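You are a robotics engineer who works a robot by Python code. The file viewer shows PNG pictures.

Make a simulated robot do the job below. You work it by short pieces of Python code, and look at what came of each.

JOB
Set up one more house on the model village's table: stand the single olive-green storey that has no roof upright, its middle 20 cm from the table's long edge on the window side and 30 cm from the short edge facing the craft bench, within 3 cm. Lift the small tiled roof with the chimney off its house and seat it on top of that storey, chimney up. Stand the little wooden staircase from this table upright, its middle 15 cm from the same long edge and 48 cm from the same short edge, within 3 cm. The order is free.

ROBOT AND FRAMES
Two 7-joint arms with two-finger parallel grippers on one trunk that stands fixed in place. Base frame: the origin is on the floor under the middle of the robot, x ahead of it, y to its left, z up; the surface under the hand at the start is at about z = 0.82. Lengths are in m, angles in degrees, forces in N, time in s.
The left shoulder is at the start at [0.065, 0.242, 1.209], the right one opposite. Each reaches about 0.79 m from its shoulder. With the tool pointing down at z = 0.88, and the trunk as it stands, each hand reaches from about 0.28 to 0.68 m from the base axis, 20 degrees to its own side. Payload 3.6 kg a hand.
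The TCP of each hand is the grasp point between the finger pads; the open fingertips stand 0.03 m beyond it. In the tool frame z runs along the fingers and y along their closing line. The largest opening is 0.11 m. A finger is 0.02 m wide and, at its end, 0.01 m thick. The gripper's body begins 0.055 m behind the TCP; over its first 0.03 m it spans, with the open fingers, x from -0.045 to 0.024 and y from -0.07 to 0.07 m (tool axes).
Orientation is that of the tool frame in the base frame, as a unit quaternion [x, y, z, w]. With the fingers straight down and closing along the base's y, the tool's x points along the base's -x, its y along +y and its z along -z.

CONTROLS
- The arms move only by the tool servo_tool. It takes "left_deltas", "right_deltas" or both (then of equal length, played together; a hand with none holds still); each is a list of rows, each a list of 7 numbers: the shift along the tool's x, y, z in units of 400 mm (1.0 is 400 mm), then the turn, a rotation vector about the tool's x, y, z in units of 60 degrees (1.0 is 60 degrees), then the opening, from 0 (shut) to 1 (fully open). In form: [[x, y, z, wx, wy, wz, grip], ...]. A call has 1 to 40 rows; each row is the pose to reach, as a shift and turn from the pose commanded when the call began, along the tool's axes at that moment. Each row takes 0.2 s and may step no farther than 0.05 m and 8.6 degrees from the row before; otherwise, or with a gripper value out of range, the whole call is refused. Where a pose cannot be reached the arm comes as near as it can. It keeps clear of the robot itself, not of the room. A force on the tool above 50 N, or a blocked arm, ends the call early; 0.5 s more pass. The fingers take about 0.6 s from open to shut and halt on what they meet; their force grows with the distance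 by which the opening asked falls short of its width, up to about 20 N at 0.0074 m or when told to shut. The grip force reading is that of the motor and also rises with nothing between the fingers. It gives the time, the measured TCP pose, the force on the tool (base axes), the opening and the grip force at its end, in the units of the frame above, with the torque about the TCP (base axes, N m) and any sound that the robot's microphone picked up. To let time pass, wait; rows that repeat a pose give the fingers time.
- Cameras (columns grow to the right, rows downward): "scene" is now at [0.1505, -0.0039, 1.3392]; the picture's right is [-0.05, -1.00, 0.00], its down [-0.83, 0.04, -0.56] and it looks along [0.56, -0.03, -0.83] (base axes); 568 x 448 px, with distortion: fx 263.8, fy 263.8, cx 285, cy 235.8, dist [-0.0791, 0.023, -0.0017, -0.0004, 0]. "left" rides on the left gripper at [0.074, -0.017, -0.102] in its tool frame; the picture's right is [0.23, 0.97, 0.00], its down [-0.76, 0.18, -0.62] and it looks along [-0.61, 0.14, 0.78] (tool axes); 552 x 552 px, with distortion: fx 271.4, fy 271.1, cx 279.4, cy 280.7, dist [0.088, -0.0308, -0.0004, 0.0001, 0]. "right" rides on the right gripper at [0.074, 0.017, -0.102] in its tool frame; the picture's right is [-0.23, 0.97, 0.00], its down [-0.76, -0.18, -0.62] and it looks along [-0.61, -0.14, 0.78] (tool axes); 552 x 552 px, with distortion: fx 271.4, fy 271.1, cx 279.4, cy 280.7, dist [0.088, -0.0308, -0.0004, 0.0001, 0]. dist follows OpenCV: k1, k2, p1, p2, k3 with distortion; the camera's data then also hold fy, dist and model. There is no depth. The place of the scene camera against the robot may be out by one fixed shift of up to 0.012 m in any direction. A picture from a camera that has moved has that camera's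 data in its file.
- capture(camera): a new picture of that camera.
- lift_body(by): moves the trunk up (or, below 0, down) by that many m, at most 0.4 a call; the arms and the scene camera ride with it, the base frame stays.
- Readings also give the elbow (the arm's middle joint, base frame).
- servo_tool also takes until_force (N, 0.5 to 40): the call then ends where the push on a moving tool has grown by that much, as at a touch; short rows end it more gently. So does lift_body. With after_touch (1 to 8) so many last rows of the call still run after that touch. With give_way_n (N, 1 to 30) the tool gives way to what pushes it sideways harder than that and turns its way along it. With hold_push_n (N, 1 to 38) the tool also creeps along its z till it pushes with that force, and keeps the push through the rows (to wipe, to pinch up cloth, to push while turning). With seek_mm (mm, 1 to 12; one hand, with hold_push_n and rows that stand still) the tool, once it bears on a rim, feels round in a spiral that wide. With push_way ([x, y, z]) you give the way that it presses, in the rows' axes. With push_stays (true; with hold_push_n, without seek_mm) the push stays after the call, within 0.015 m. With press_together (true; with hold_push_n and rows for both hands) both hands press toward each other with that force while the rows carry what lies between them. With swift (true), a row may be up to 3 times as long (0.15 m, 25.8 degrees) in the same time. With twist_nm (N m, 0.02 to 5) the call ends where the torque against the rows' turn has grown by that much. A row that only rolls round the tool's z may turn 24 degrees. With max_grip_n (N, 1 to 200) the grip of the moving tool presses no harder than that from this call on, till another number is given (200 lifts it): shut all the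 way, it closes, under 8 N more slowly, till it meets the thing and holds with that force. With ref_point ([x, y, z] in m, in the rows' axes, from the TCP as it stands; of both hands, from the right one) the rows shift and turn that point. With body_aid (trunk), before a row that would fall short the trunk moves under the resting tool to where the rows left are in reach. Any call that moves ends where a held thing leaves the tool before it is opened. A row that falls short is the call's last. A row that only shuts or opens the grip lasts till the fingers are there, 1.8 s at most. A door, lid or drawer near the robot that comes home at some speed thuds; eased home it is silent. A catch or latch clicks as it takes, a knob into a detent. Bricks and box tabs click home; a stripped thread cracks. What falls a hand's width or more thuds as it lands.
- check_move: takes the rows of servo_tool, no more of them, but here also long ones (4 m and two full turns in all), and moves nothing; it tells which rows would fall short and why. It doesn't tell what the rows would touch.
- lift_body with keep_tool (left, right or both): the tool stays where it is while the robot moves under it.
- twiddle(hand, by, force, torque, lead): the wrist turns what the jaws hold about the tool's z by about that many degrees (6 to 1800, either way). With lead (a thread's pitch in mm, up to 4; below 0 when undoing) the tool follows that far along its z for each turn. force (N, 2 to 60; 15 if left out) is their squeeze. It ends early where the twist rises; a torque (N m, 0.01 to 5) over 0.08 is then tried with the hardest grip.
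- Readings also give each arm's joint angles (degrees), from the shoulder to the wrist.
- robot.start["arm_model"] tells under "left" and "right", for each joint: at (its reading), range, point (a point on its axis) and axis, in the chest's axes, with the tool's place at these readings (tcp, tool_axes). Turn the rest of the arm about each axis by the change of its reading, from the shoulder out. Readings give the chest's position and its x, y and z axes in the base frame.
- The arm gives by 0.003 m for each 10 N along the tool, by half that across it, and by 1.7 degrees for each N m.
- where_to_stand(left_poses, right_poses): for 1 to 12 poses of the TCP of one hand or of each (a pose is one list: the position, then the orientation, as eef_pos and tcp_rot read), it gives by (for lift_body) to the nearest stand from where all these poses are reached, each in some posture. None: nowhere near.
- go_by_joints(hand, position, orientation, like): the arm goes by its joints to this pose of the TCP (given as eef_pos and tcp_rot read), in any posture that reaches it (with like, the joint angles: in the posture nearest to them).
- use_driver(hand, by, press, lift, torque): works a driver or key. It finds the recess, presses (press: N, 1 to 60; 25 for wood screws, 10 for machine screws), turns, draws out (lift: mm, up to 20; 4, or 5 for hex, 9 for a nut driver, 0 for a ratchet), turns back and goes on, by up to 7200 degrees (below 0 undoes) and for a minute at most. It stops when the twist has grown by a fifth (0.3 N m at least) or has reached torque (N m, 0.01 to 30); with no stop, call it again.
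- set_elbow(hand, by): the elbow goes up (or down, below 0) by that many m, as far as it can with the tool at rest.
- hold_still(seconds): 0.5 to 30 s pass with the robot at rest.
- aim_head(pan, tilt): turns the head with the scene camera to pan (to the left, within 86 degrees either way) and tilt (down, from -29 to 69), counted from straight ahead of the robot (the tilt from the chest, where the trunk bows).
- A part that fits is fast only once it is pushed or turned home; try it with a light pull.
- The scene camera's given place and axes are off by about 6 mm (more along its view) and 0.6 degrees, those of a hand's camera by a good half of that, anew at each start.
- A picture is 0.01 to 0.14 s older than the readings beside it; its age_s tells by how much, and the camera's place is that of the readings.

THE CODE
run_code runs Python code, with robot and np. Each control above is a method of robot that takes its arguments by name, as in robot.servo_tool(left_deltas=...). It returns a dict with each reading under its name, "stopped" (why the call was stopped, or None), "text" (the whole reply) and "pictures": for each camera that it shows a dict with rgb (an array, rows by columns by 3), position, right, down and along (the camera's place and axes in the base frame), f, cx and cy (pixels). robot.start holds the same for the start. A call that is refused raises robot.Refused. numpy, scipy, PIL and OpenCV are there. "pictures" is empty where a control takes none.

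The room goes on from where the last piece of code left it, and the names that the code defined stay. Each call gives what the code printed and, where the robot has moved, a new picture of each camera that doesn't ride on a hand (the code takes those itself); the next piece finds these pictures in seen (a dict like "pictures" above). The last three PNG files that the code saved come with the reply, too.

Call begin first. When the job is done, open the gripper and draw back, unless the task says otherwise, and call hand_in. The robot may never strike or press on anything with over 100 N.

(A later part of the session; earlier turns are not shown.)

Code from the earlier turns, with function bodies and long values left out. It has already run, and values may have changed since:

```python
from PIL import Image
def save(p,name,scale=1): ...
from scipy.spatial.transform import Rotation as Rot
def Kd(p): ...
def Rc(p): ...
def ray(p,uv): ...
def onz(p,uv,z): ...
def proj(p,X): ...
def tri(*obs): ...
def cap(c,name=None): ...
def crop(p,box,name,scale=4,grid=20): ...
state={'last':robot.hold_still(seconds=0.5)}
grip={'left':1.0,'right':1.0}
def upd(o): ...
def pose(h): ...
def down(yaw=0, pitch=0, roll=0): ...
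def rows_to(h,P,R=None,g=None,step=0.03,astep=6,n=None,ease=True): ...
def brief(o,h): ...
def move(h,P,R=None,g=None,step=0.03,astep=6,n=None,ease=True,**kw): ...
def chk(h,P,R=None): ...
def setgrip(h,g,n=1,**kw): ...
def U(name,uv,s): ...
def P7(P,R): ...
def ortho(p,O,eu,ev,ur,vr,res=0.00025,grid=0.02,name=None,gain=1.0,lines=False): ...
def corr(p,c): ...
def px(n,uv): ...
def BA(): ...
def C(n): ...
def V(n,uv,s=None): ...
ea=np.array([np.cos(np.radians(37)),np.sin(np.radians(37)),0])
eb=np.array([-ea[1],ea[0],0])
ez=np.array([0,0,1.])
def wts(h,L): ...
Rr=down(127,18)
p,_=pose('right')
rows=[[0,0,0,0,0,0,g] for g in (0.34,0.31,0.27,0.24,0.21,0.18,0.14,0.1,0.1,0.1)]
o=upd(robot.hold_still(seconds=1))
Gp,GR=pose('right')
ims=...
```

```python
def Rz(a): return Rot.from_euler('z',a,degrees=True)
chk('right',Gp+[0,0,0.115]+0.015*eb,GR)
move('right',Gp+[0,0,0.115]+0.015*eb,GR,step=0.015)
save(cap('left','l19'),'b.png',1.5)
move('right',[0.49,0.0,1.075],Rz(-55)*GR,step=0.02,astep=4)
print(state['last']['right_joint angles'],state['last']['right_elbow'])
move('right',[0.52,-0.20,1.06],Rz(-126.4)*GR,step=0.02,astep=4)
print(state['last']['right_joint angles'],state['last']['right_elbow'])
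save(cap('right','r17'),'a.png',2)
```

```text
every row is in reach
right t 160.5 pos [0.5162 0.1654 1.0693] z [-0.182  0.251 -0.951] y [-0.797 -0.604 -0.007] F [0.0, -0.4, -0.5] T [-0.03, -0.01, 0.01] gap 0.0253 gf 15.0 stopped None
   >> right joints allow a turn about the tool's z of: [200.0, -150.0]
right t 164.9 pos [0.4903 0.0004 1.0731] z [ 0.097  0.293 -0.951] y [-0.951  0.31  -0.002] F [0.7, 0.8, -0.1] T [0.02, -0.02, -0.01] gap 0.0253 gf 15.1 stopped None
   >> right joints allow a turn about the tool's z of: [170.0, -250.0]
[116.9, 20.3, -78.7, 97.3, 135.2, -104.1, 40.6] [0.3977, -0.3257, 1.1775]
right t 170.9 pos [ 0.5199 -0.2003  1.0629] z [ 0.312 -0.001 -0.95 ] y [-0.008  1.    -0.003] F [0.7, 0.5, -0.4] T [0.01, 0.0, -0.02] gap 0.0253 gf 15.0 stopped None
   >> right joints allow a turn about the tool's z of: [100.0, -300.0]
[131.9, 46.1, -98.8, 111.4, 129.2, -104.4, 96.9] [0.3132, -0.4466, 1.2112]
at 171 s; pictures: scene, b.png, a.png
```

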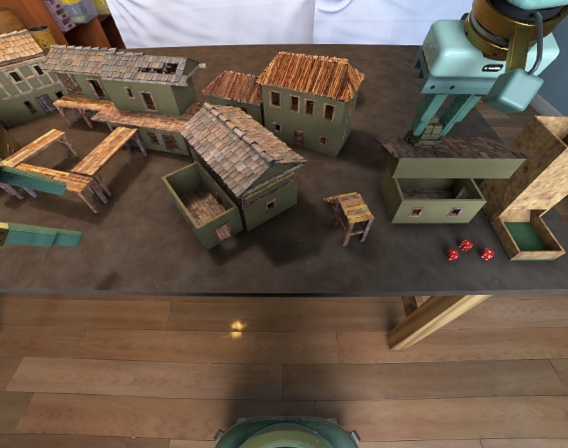

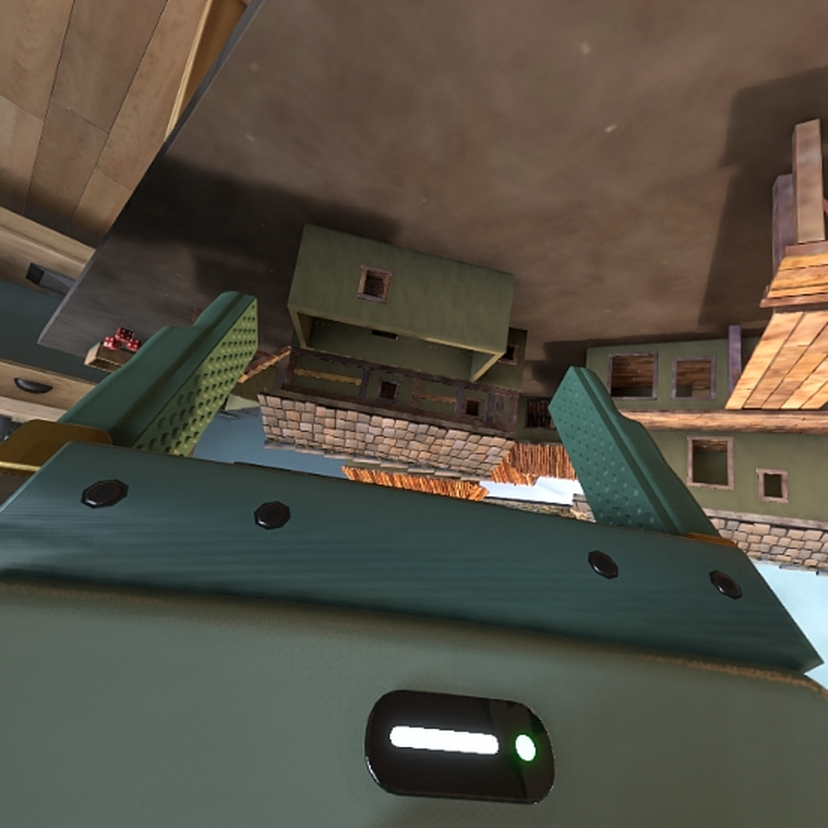

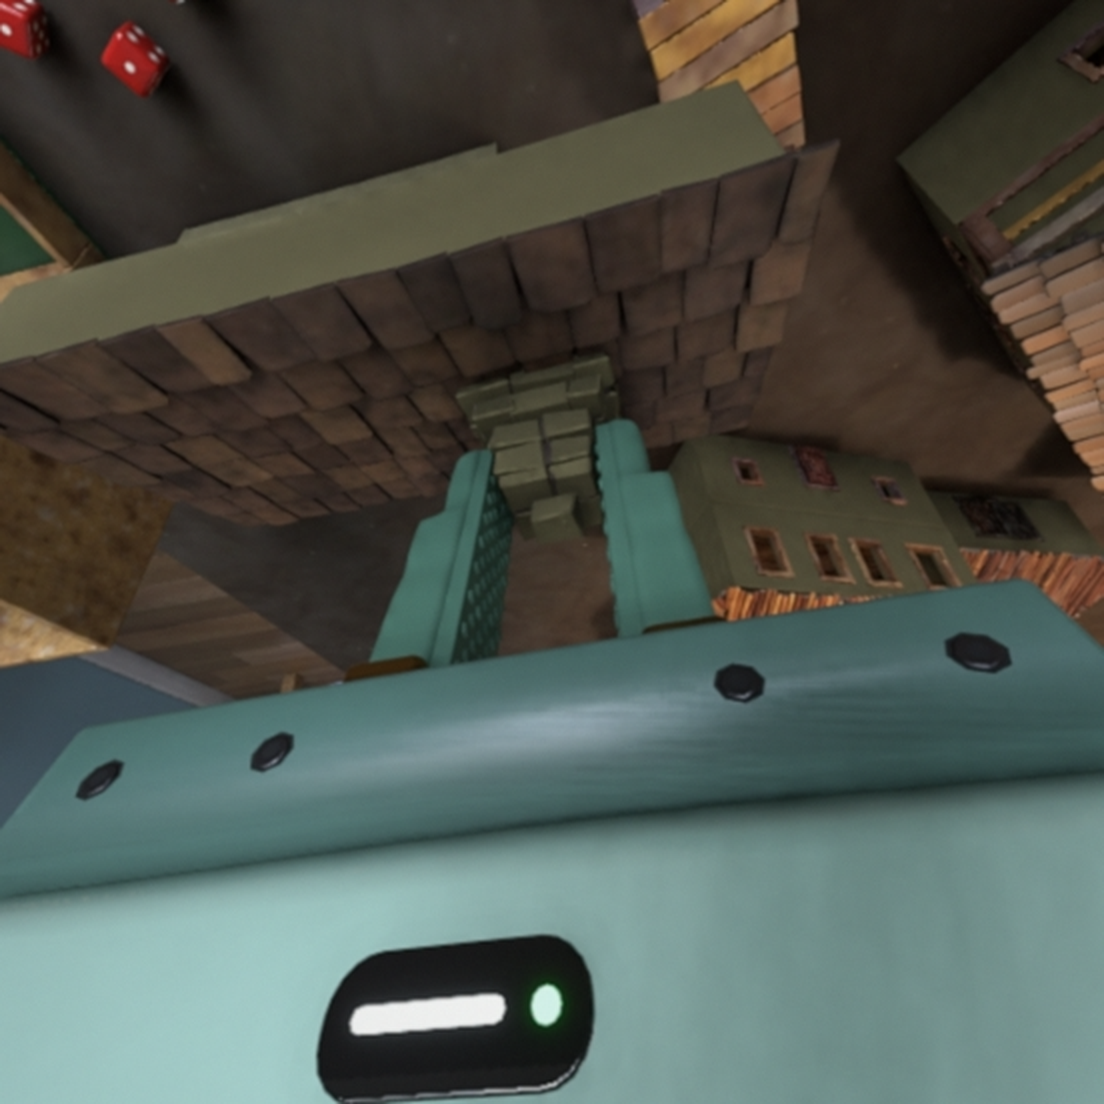

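```python
p,R=pose('right'); c=C('r17')
def roofcorner(uv):
    o,v=ray(c,np.array(uv)/2-.5)
    o=Gp+GR.apply(R.inv().apply(o-p)); v=GR.apply(R.inv().apply(v))
    X=o+v*(0.8882-o[2])/v[2]; print(X@ea,X@eb); return GR.inv().apply(X-Gp)
cA=roofcorner((737,81)); cB=roofcorner((15,287))
Rt=Rz(-126.4)*GR
d=Rt.apply(cB-cA); print('len',np.linalg.norm(d),'dir',np.degrees(np.arctan2(d[0],-d[1])))
# storey near wall outer edge: centre (0.5312,-0.2957), skew 0.6 deg
Rt=Rz(0.6-np.degrees(np.arctan2(d[0],-d[1])))*Rt
Pt=np.array([0.5312+0.003,-0.2957,0.8875])-Rt.apply((cA+cB)/2); print(Pt)
move('right',Pt+[0,0.0,0.07],Rt,step=0.02)
move('right',Pt+[0,0,0.022],Rt,step=0.012)
print(state['last']['right_joint angles'],state['last']['right_elbow'])
save(cap('right','r18'),'a.png',2)
ortho(C('r18'),(0.5312,0,0),(0,-1,0),(0,0,1),(0.19,0.41),(0.81,0.96),res=0.0002,grid=0.01,name='b.png',gain=1.3)
```

```text
0.45894403468885203 -0.24015573760653022
0.625617685745862 -0.23981113232818976
len 0.166674007300094 dir 0.7184614351913663
[ 0.5822 -0.2653  0.9531]
right t 173.0 pos [ 0.5817 -0.2624  1.0218] z [ 0.306 -0.001 -0.952] y [-0.008  1.    -0.003] F [-0.7, 0.1, -0.4] T [0.04, 0.0, 0.02] gap 0.0253 gf 14.1 stopped None
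   >> right joints allow a turn about the tool's z of: [100.0, -280.0]
right t 174.7 pos [ 0.5834 -0.2667  0.9738] z [ 0.306 -0.    -0.952] y [-0.01   1.    -0.004] F [-0.2, 0.7, -0.8] T [0.03, 0.03, 0.02] gap 0.0253 gf 15.2 stopped None
   >> right joints allow a turn about the tool's z of: [100.0, -260.0]
[116.4, 51.4, -97.8, 101.3, 113.5, -95.0, 78.6] [0.3119, -0.4641, 1.1462]
at 175 s; pictures: scene, a.png, b.png
```

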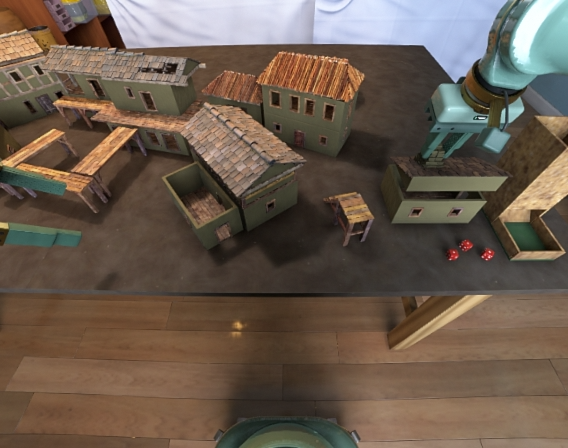

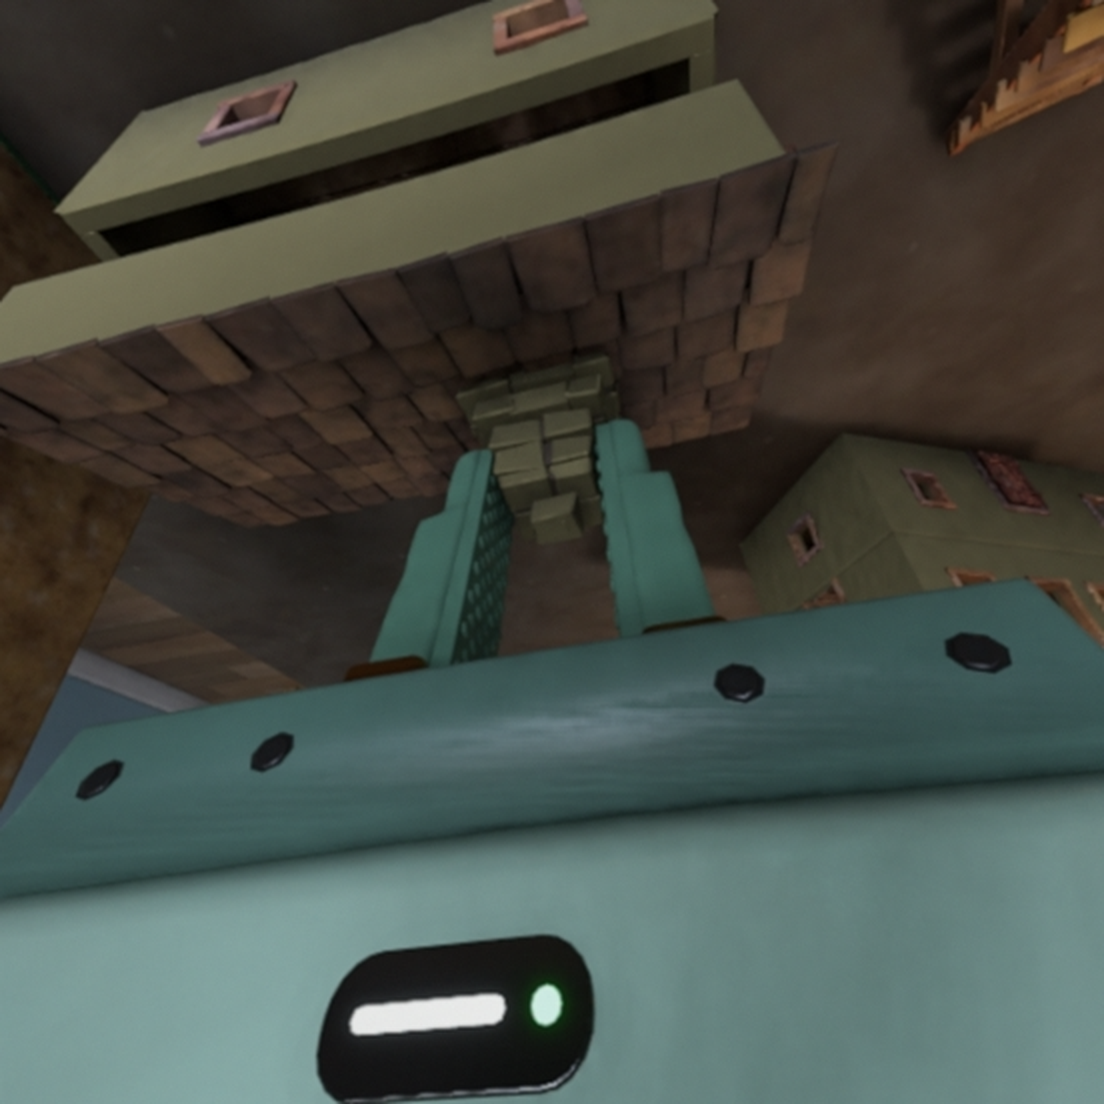

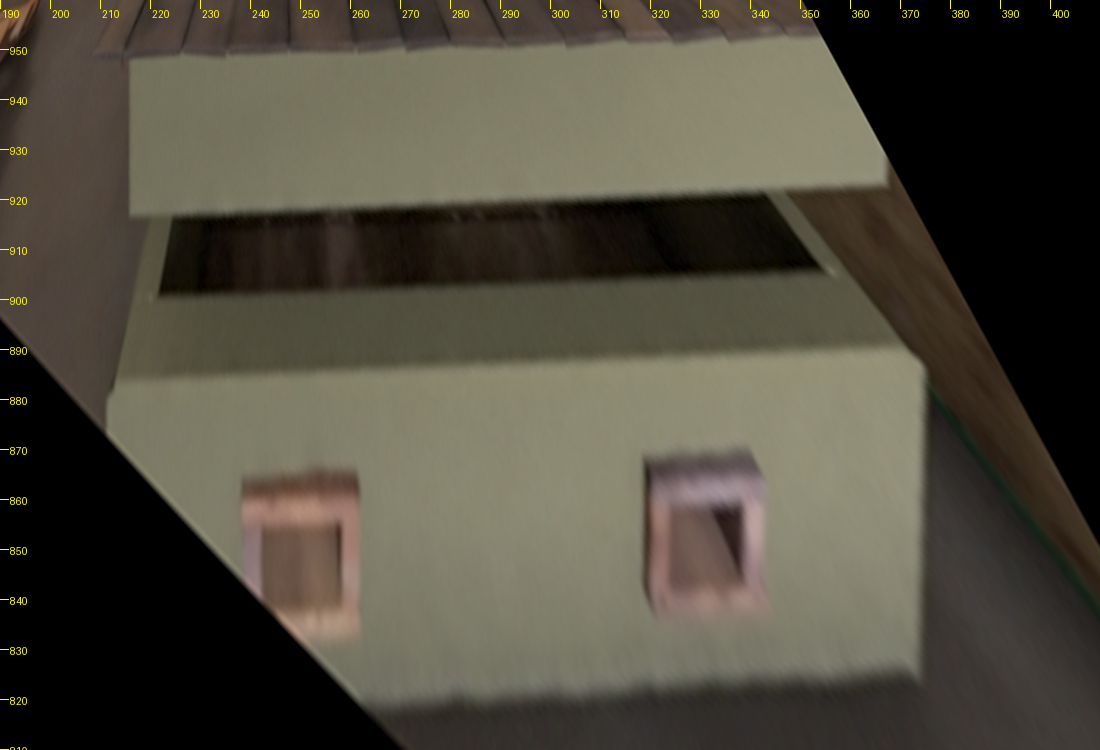

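```python
p,R=pose('right'); c=C('r18')
sA=onz(c,np.array((717,10))/2-.5,0.8875); sB=onz(c,np.array((55,211))/2-.5,0.8875)
iA=onz(c,np.array((690,57))/2-.5,0.8875); iB=onz(c,np.array((99,232))/2-.5,0.8875)
print('storey',sA,sB,iA,iB); print('roof',p+R.apply(cA),p+R.apply(cB))
Pt2=(sA+sB)/2+[0.003,0,0]-Rt.apply((cA+cB)/2); print(Pt2)
move('right',Pt2+[0,0,0.007],Rt,step=0.005)
save(cap('right','r19'),'a.png',2)
p,R=pose('right'); print('roof',p+R.apply(cA),p+R.apply(cB))
ortho(C('r19'),(0,0,0.8875),(0,-1,0),(1,0,0),(0.19,0.41),(0.50,0.58),res=0.0002,grid=0.01,name='b.png',gain=1.3)
robot.aim_head(pan=-33,tilt=42); crop(cap('scene','s1'),(200,150,380,300),'c.png',6)
```

```text
storey [ 0.5292 -0.2132  0.8875] [ 0.531  -0.374   0.8875] [ 0.5353 -0.2188  0.8875] [ 0.5373 -0.3682  0.8875]
roof [ 0.5343 -0.214   0.9081] [ 0.5364 -0.3807  0.9085]
[ 0.5811 -0.2632  0.9531]
right t 175.9 pos [ 0.5793 -0.2643  0.961 ] z [ 0.304  0.009 -0.953] y [-0.011  1.     0.006] F [-0.3, 0.2, -0.4] T [0.04, 0.02, 0.01] gap 0.0253 gf 15.1 stopped None
   >> right joints allow a turn about the tool's z of: [110.0, -260.0]
roof [ 0.53  -0.211  0.896] [ 0.5323 -0.3777  0.8947]
at 177 s; pictures: scene, a.png, b.png, c.png
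```

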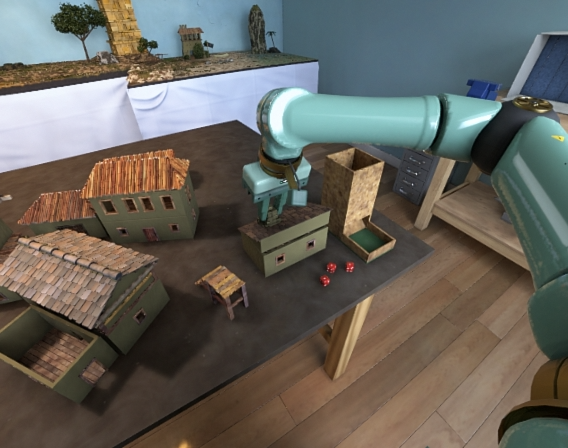

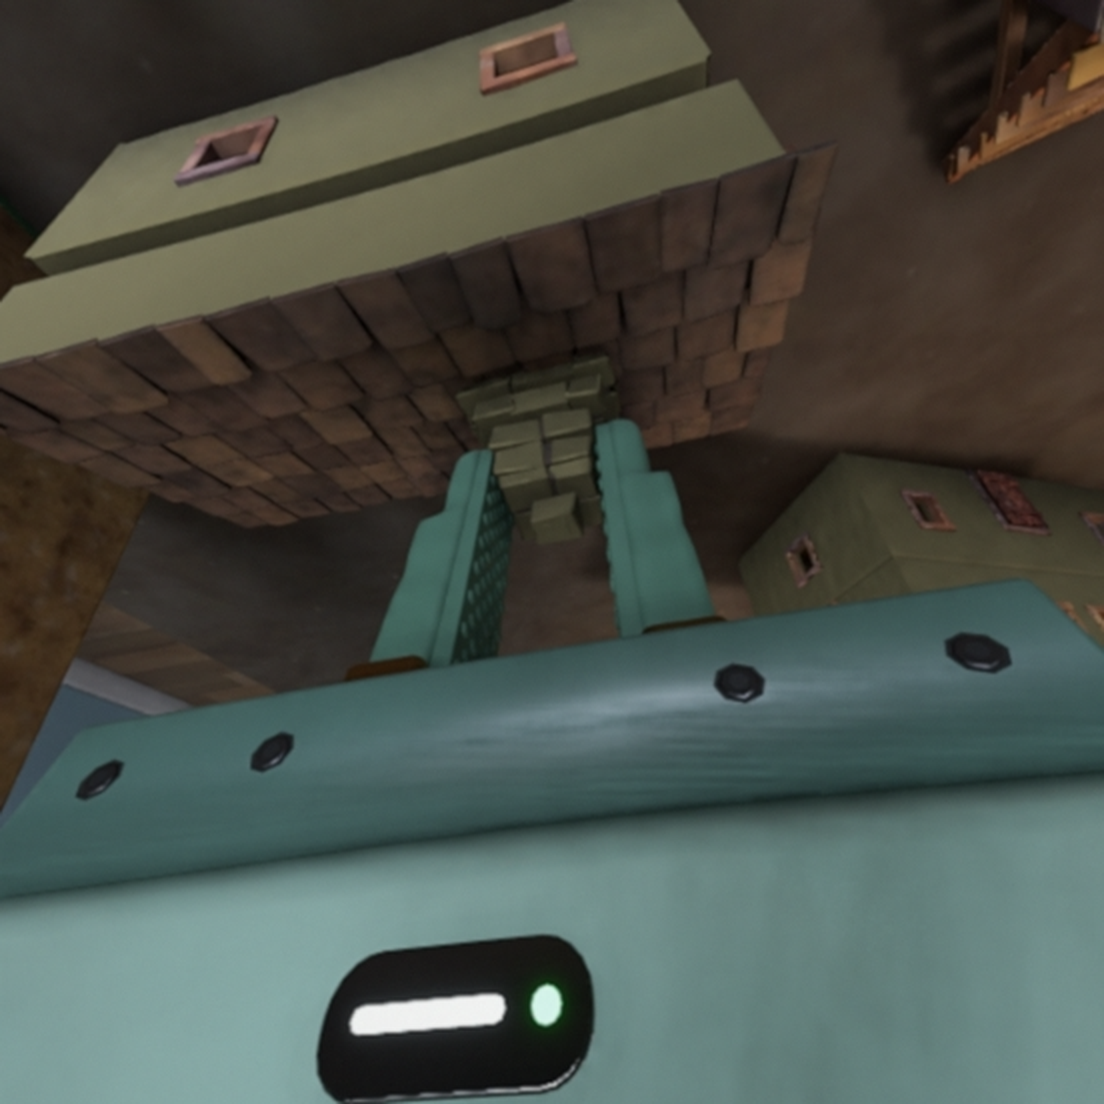

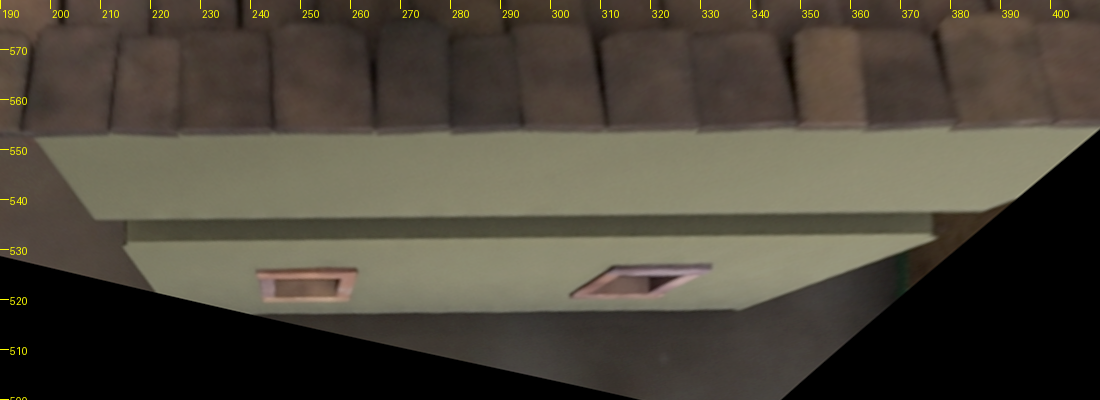

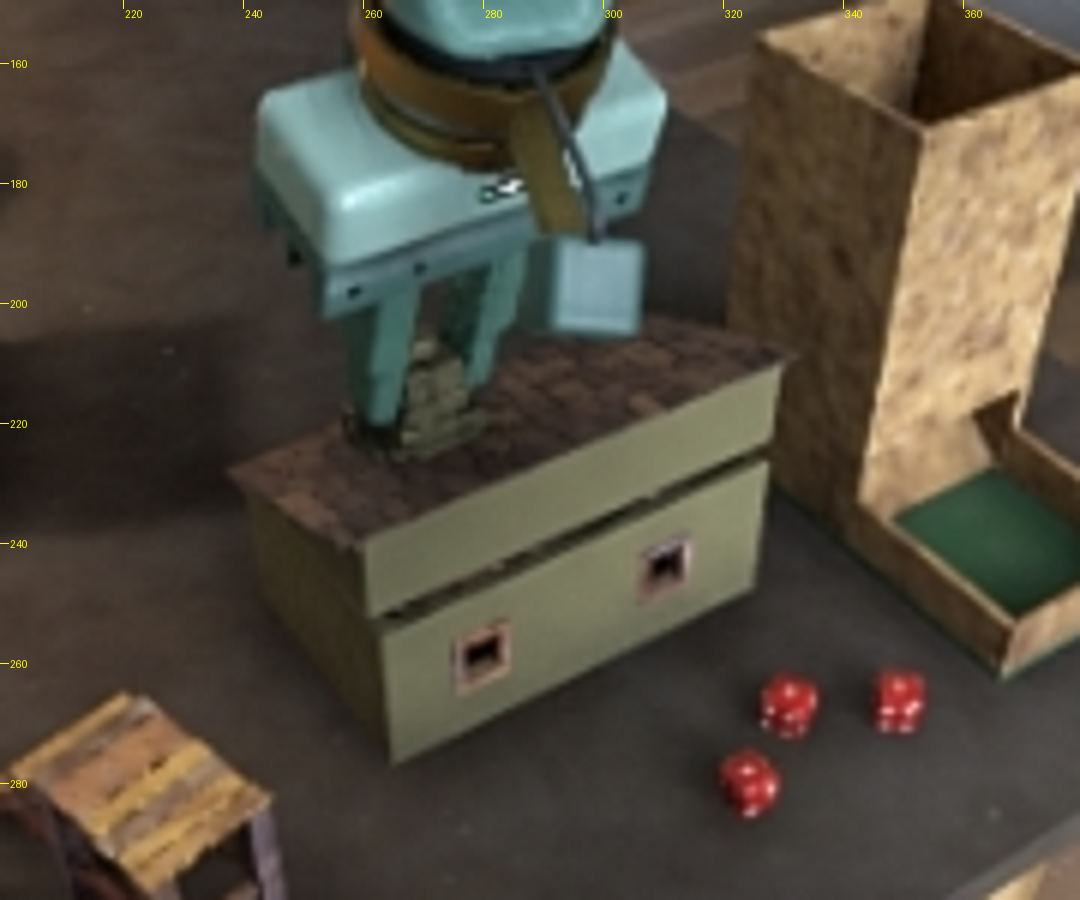

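```python
p,R=pose('right')
move('right',p+[0.0038,-0.0012,-0.003],R,n=4,ease=False,until_force=2.5)
cap('right','r20')
p,R=pose('right'); print('roof',p+R.apply(cA),p+R.apply(cB))
im1=ortho(C('r20'),(0,0,0.8875),(0,-1,0),(1,0,0),(0.19,0.41),(0.51,0.56),res=0.0002,grid=0.01,gain=1.3)
move('right',p+[0,0,-0.008],R,n=12,ease=False,until_force=2)
o=upd(robot.hold_still(seconds=1)); brief(o,'right')
save(cap('right','r21'),'a.png',2)
p,R=pose('right'); print('roof',p+R.apply(cA),p+R.apply(cB))
im2=ortho(C('r21'),(0,0,0.8875),(0,-1,0),(1,0,0),(0.19,0.41),(0.51,0.56),res=0.0002,grid=0.01,gain=1.3)
Image.fromarray(np.vstack([np.array(im1),np.array(im2)])).save('b.png')
crop(cap('scene','s2'),(200,150,380,300),'c.png',6)
```

```text
right t 178.4 pos [ 0.5827 -0.2653  0.9585] z [ 0.304  0.009 -0.953] y [-0.011  1.     0.006] F [0.4, -0.6, -0.3] T [0.04, 0.0, 0.01] gap 0.0253 gf 15.2 stopped None
   >> right joints allow a turn about the tool's z of: [100.0, -260.0]
roof [ 0.5334 -0.212   0.8935] [ 0.5357 -0.3787  0.8922]
right t 180.9 pos [ 0.5815 -0.266   0.9538] z [ 0.306  0.007 -0.952] y [-0.011  1.     0.004] F [-0.4, 0.4, -0.2] T [-0.05, 0.02, -0.05] gap 0.0253 gf 15.1 stopped stopped in row 10 (right hand): the force on the tool changed by as much as was asked; the commanded pose now lies on the row's line, as far along as the tool got
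   >> right joints allow a turn about the tool's z of: [100.0, -260.0]
   >> stopped in row 10 (right hand): the force on the tool changed by as much as was asked; the commanded pose now lies on the row's line, as far along as the tool got
right t 181.9 pos [ 0.5815 -0.266   0.9538] z [ 0.306  0.007 -0.952] y [-0.011  1.     0.004] F [0.0, -0.4, -0.5] T [-0.06, -0.01, -0.04] gap 0.0253 gf 15.2 stopped None
roof [ 0.5324 -0.2129  0.8886] [ 0.5346 -0.3795  0.8876]
at 182 s; pictures: scene, a.png, b.png, c.png
```

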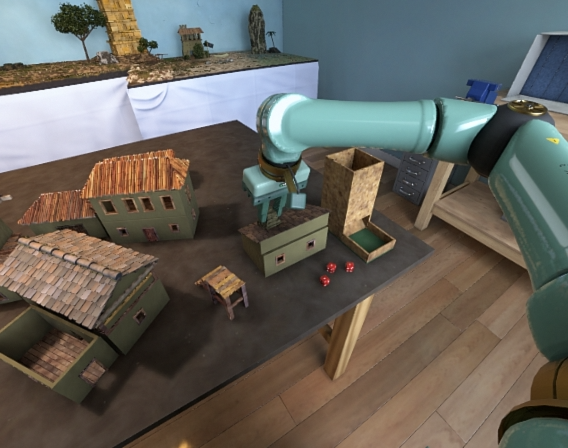

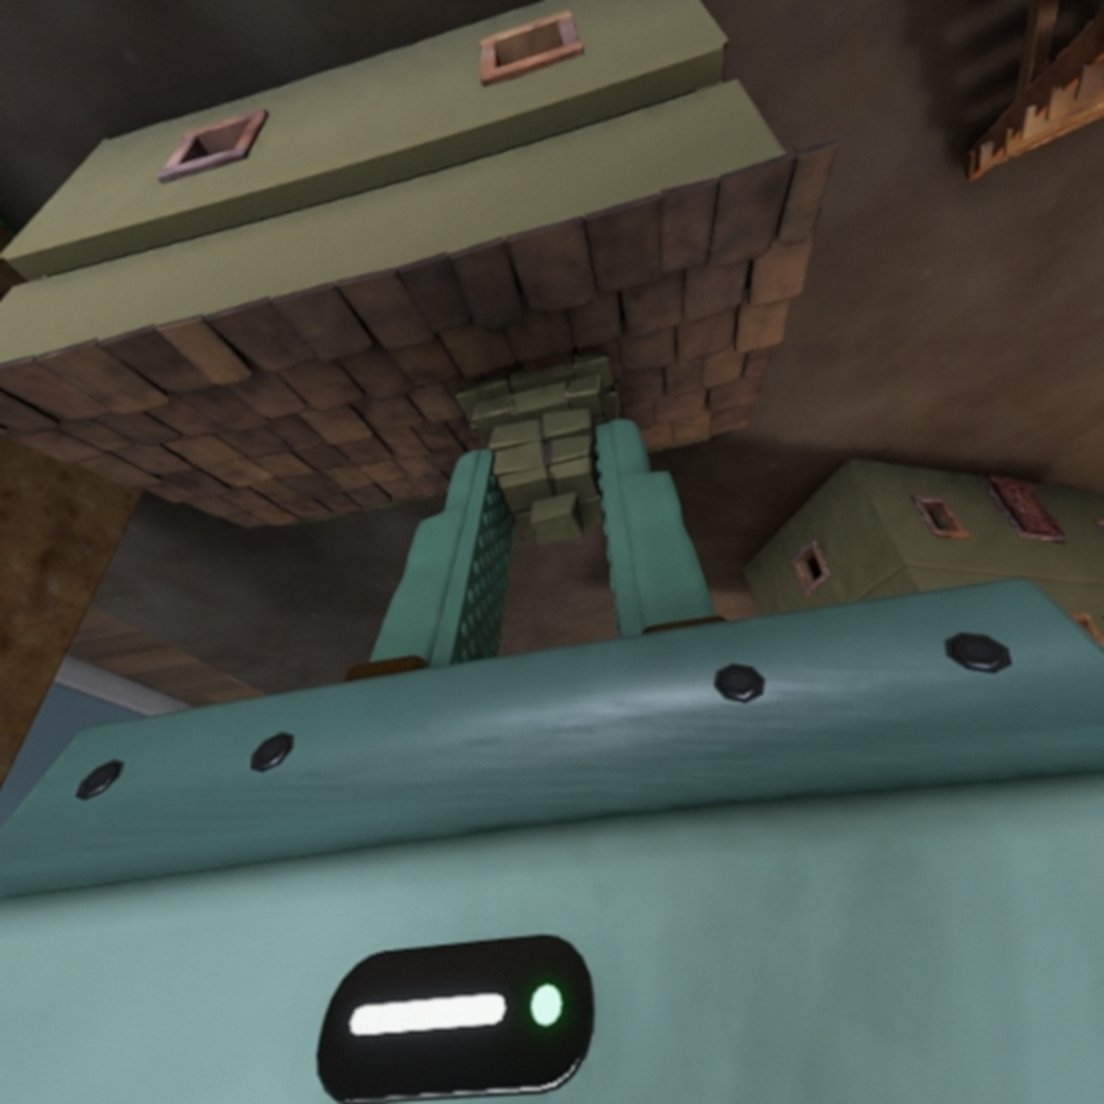

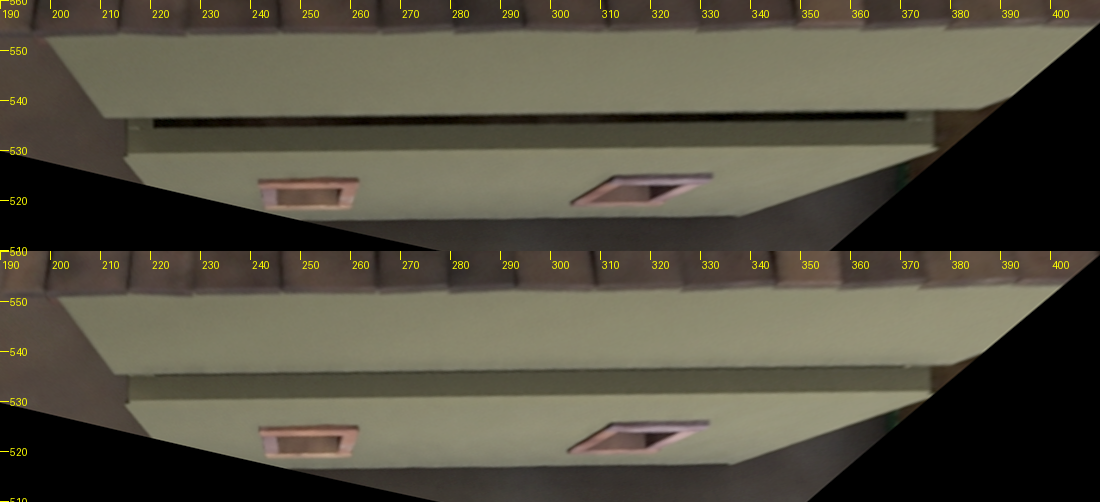

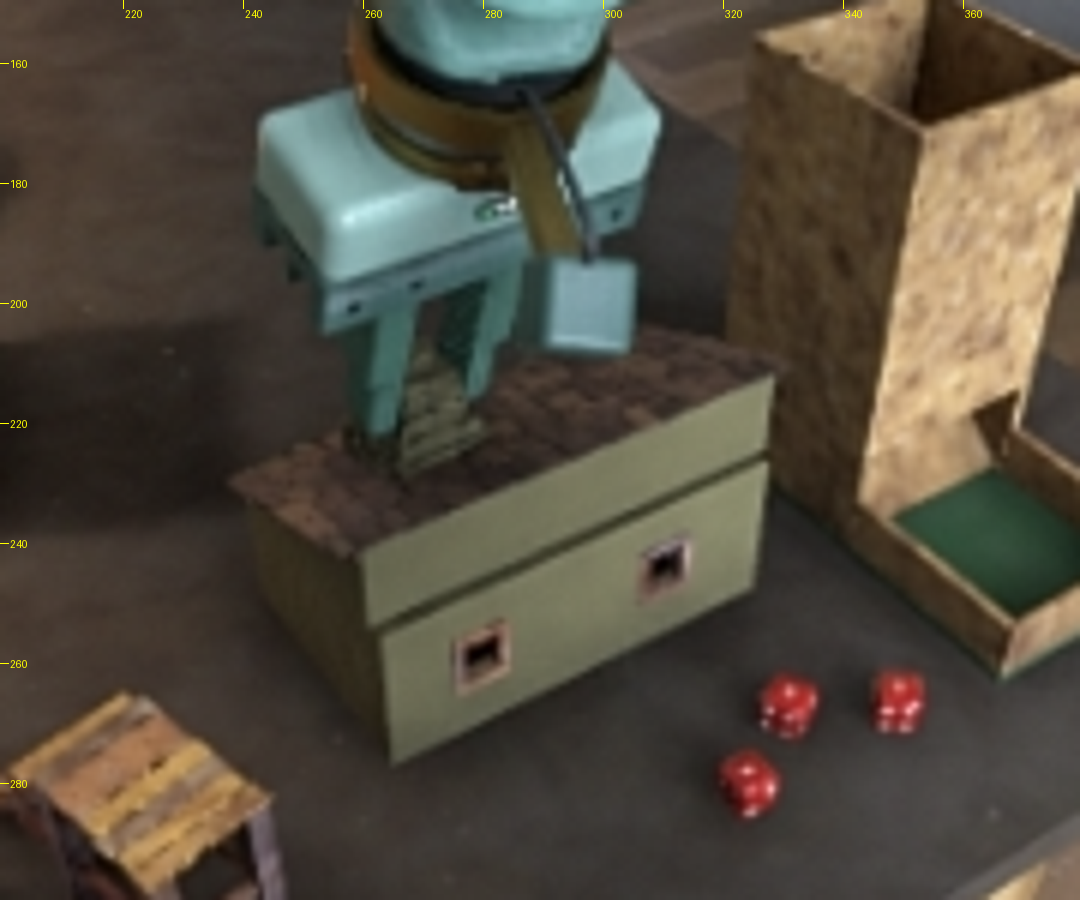

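```python
p,R=pose('right')
move('right',p+[0,0,-0.0007],R,n=3,ease=False,until_force=2)
rows=[[0,0,0,0,0,0,g] for g in (0.19,0.22,0.25,0.28,0.32,0.37,0.42,0.45,0.45)]
o=upd(robot.servo_tool(right_deltas=rows)); grip['right']=0.45; brief(o,'right')
o=upd(robot.hold_still(seconds=1)); brief(o,'right')
save(cap('right','r22'),'a.png',2)
crop(cap('scene','s3'),(200,150,380,300),'c.png',6)
```

```text
right t 182.7 pos [ 0.5812 -0.2656  0.9534] z [ 0.306  0.006 -0.952] y [-0.01   1.     0.002] F [1.2, 0.0, 1.0] T [-0.11, -0.11, 0.01] gap 0.0253 gf 15.2 stopped None
   >> right joints allow a turn about the tool's z of: [110.0, -260.0]
right t 185.1 pos [ 0.5826 -0.265   0.9522] z [ 0.308  0.007 -0.951] y [-0.011  1.     0.004] F [-0.3, -0.8, 0.2] T [0.02, -0.01, 0.0] gap 0.0497 gf 0.1 stopped None
   >> right joints allow a turn about the tool's z of: [110.0, -260.0]
right t 186.1 pos [ 0.5826 -0.2651  0.9521] z [ 0.308  0.007 -0.951] y [-0.011  1.     0.004] F [0.7, 0.4, -0.6] T [-0.04, 0.0, 0.0] gap 0.0497 gf 0.0 stopped None
at 186 s; pictures: scene, a.png, c.png
```

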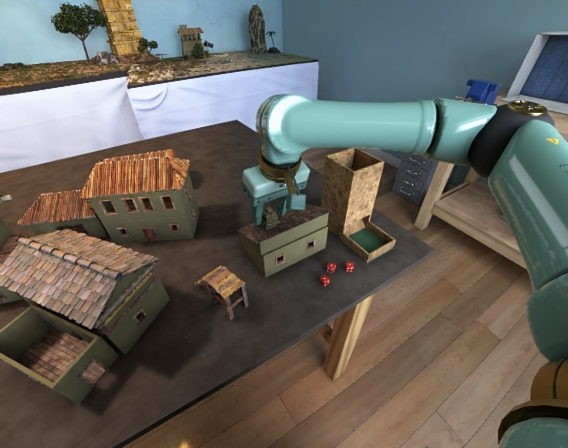

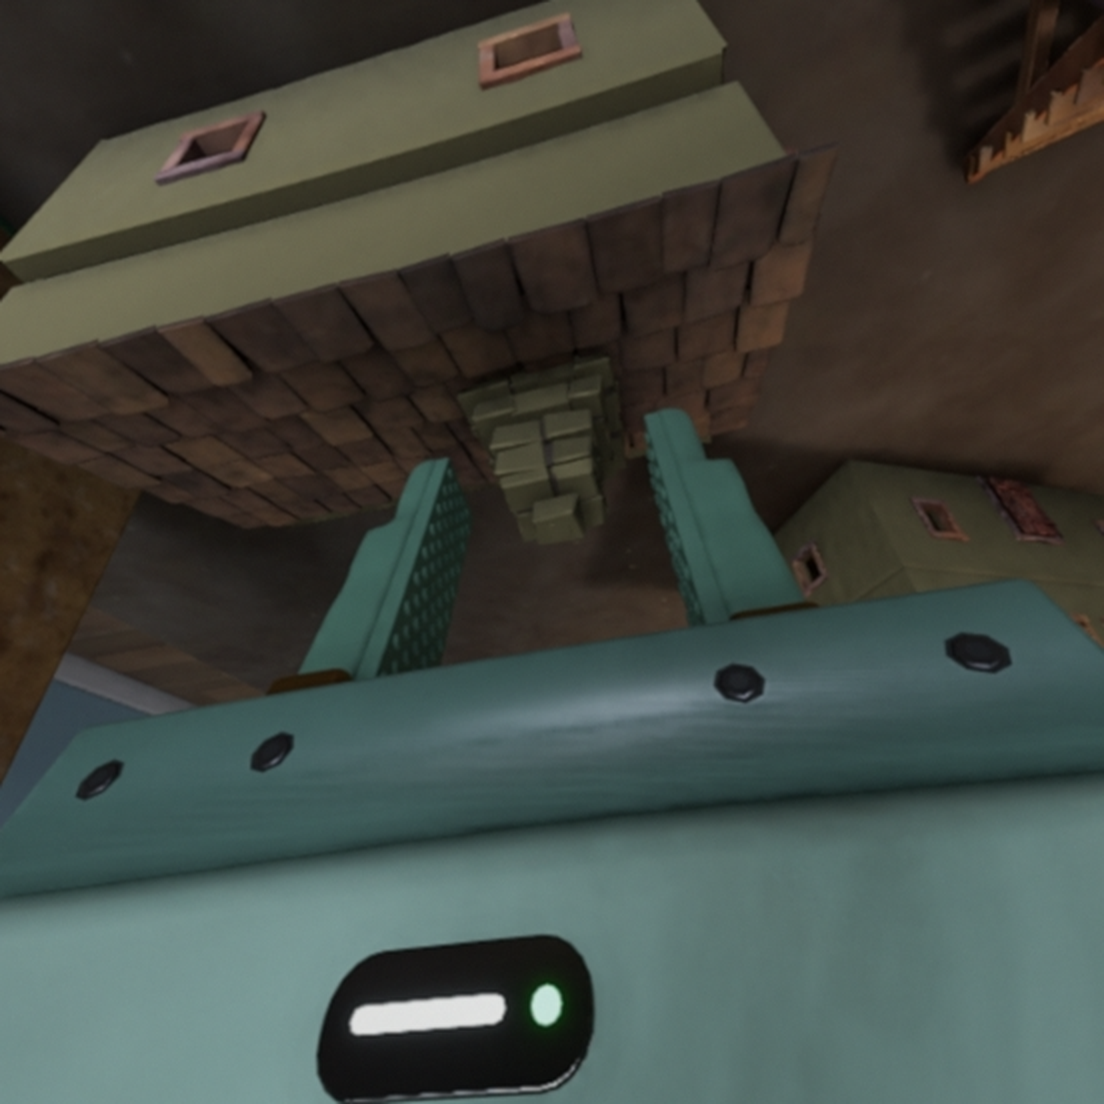

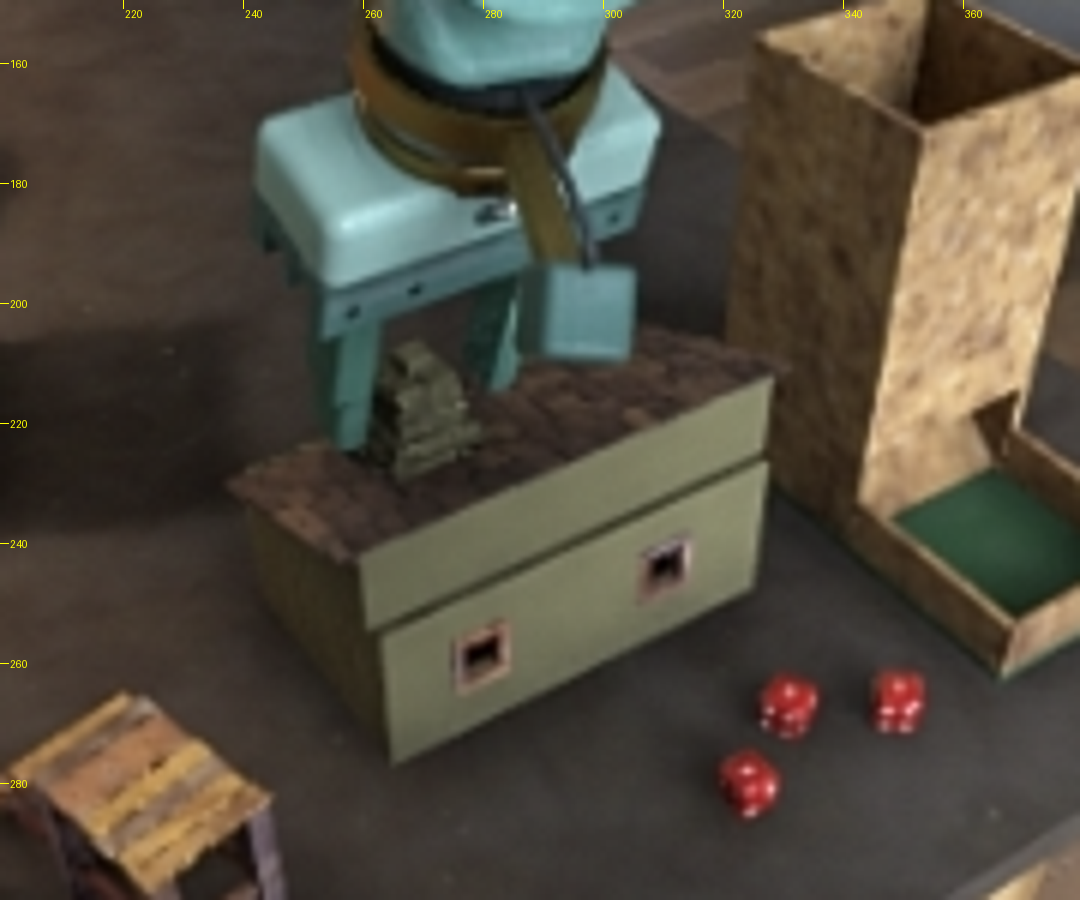

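```python
p,R=pose('right')
move('right',p+[-0.015,0,0.08],R,step=0.015)
move('right',[0.58,-0.24,1.09],down(0,0),g=1.0); save(cap('right','r23'),'a.png',2)
move('right',[0.42,-0.27,1.10],down(0,10)); cap('right','r24')
move('left',[0.40,0.45,1.08],down(-80,20))
o=chk('left',[0.30,0.52,1.08],down(-180,42))
if 'every row' in o['text']:
    move('left',[0.30,0.52,1.08],down(-180,42))
    Image.fromarray(cap('left','l20')['rgb'][::-1,::-1]).resize((900,900)).save('b.png')
```

```text
right t 188.3 pos [ 0.5681 -0.2642  1.0315] z [ 0.308  0.008 -0.951] y [-0.013  1.     0.004] F [0.7, -0.5, 0.3] T [0.01, -0.03, -0.02] gap 0.0497 gf 0.2 stopped None
   >> right joints allow a turn about the tool's z of: [110.0, -280.0]
right t 189.7 pos [ 0.5811 -0.2419  1.0922] z [-0.002  0.002 -1.   ] y [0.002 1.    0.002] F [-0.8, 0.5, -0.2] T [-0.01, 0.0, -0.02] gap 0.1101 gf 0.1 stopped None
   >> right joints allow a turn about the tool's z of: [110.0, -280.0]
right t 191.8 pos [ 0.4204 -0.2703  1.0986] z [ 0.177 -0.004 -0.984] y [ 0.004  1.    -0.004] F [-0.2, 0.0, 0.0] T [0.01, 0.0, -0.01] gap 0.1101 gf 0.1 stopped None
   >> right joints allow a turn about the tool's z of: [80.0, -290.0]
left t 195.6 pos [0.4018 0.4482 1.0761] z [ 0.085 -0.337 -0.938] y [0.98  0.199 0.017] F [0.6, -0.1, -0.2] T [0.01, -0.02, 0.02] gap 0.1099 gf 0.1 stopped None
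   >> left hand out of reach, approached as far as the arm can: row 9 (row 9: joint 5 at its end (1 is at the shoulder); short by 0.005 m and 2.0 degrees)
   >> left joints allow a turn about the tool's z of: [160.0, -200.0]
left hand would fall short: row 4, 5, 6, 7, 8, 9, 10, 11, 12, 13, 14, 15, 16, 17, 18, 19, 20, 21, 22, 23, 24, 25, 26 (row 4: joint 5 at its end (1 is at the shoulder); short by 0.005 m and 5.0 degrees; another posture of the arm reaches the last pose; with body_aid the robot looks for a place from which the rows are in reach)
at 196 s; pictures: scene, a.png
```

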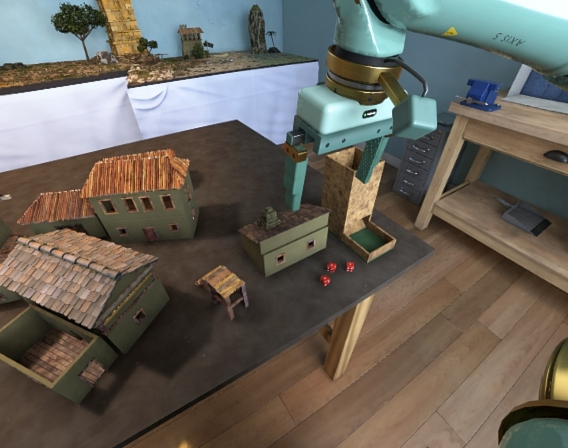

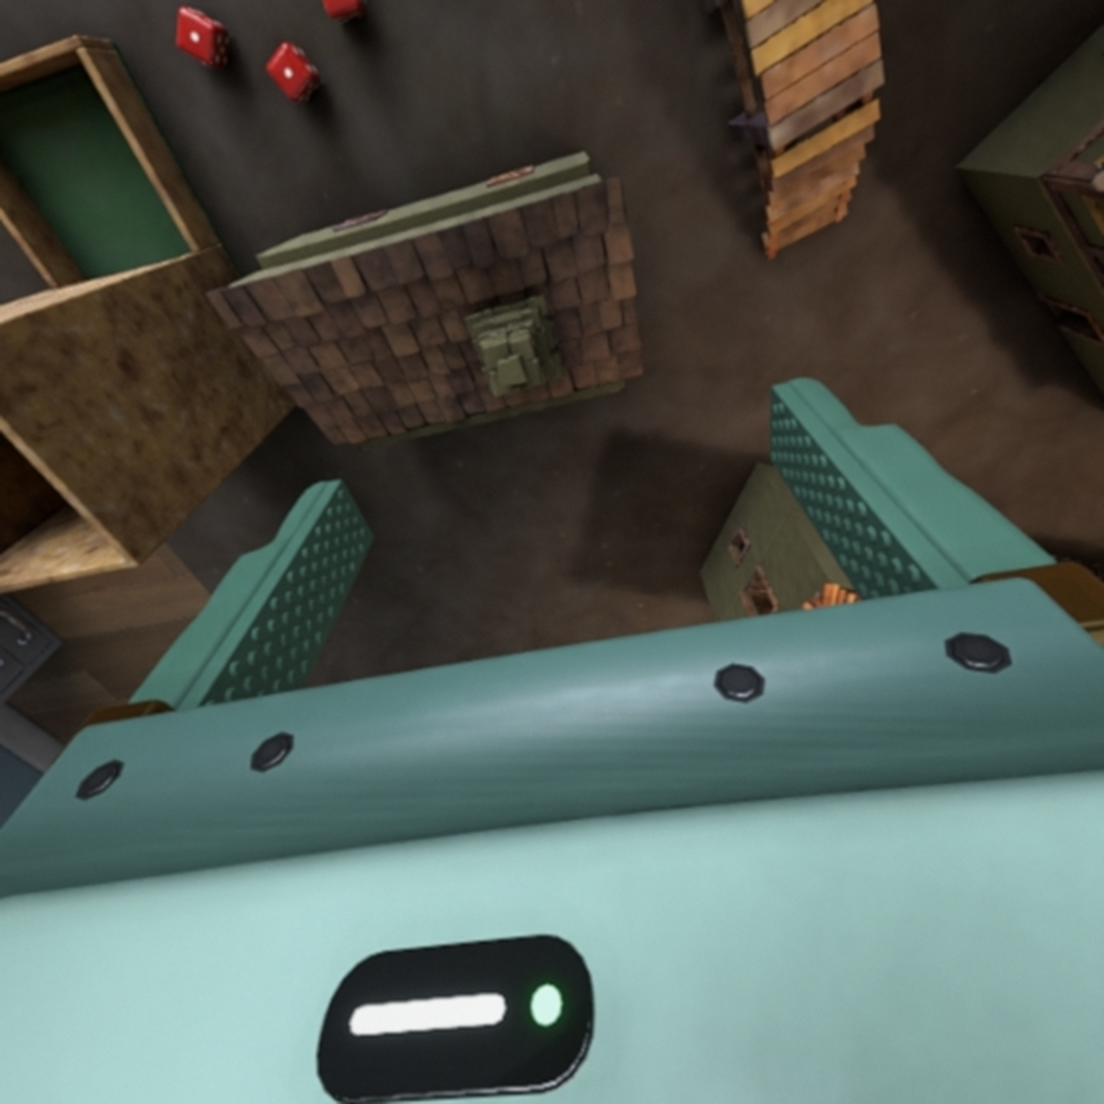

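```python
o=upd(robot.lift_body(by=0.10)); print(o['stopped'],o['left_eef_pos'],o['right_eef_pos'],o['chest position'])
done=False
for P,yaw,pit in [([0.30,0.52,1.08],-180,38),([0.28,0.55,1.05],-200,40),([0.25,0.58,1.05],-220,45),([0.25,0.58,1.05],-230,45)]:
    o=chk('left',P,down(yaw,pit))
    if 'every row' in o['text']:
        move('left',P,down(yaw,pit)); done=True
        Image.fromarray(cap('left','l20')['rgb'][::-1,::-1]).resize((900,900)).save('b.png'); break
print(done)
robot.aim_head(pan=-2.7,tilt=55.8); upd(robot.hold_still(seconds=3))
save(cap('scene','s4'),'a.png',2.5)
```

```text
None [0.4021, 0.4475, 1.1751] [0.4192, -0.2679, 1.1989] [0.0489, 0.0003, 1.2054]
left hand would fall short: row 5, 6, 7, 8, 9, 10, 11, 12, 13, 14, 15, 16, 17, 18, 19, 20, 21, 22, 23, 24, 25, 26 (row 5: joint 5 at its end (1 is at the shoulder); short by 0.005 m and 4.0 degrees; another posture of the arm reaches the last pose; with body_aid the robot looks for a place from which the rows are in reach)
left hand would fall short: row 5, 6, 7, 8, 9, 10, 11, 12, 13, 14, 15, 16, 17, 18, 19, 20, 21, 22, 23, 24, 25, 26, 27, 28, 29, 30, 31 (row 5: joint 5 at its end (1 is at the shoulder); short by 0.004 m and 3.0 degrees; another posture of the arm reaches the last pose; with body_aid the robot looks for a place from which the rows are in reach)
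left hand would fall short: row 5, 6, 7, 8, 9, 10, 11, 12, 13, 14, 15, 16, 17, 18, 19, 20, 21, 22, 23, 24, 25, 26, 27, 28, 29, 30, 31, 32, 33, 34, 35, 36 (row 5: joint 5 at its end (1 is at the shoulder); short by 0.004 m and 2.0 degrees; another posture of the arm reaches the last pose; with body_aid the robot looks for a place from which the rows are in reach)
left hand would fall short: row 6, 7, 8, 9, 10, 11, 12, 13, 14, 15, 16, 17, 18, 19, 20, 21, 22, 23, 24, 25, 26, 27, 28, 29, 30, 31, 32, 33, 34, 35, 36, 37, 38, 39 (row 6: joint 5 at its end (1 is at the shoulder); short by 0.005 m and 4.0 degrees; another posture of the arm reaches the last pose; with body_aid the robot looks for a place from which the rows are in reach)
False
at 202 s; pictures: scene, a.png
```

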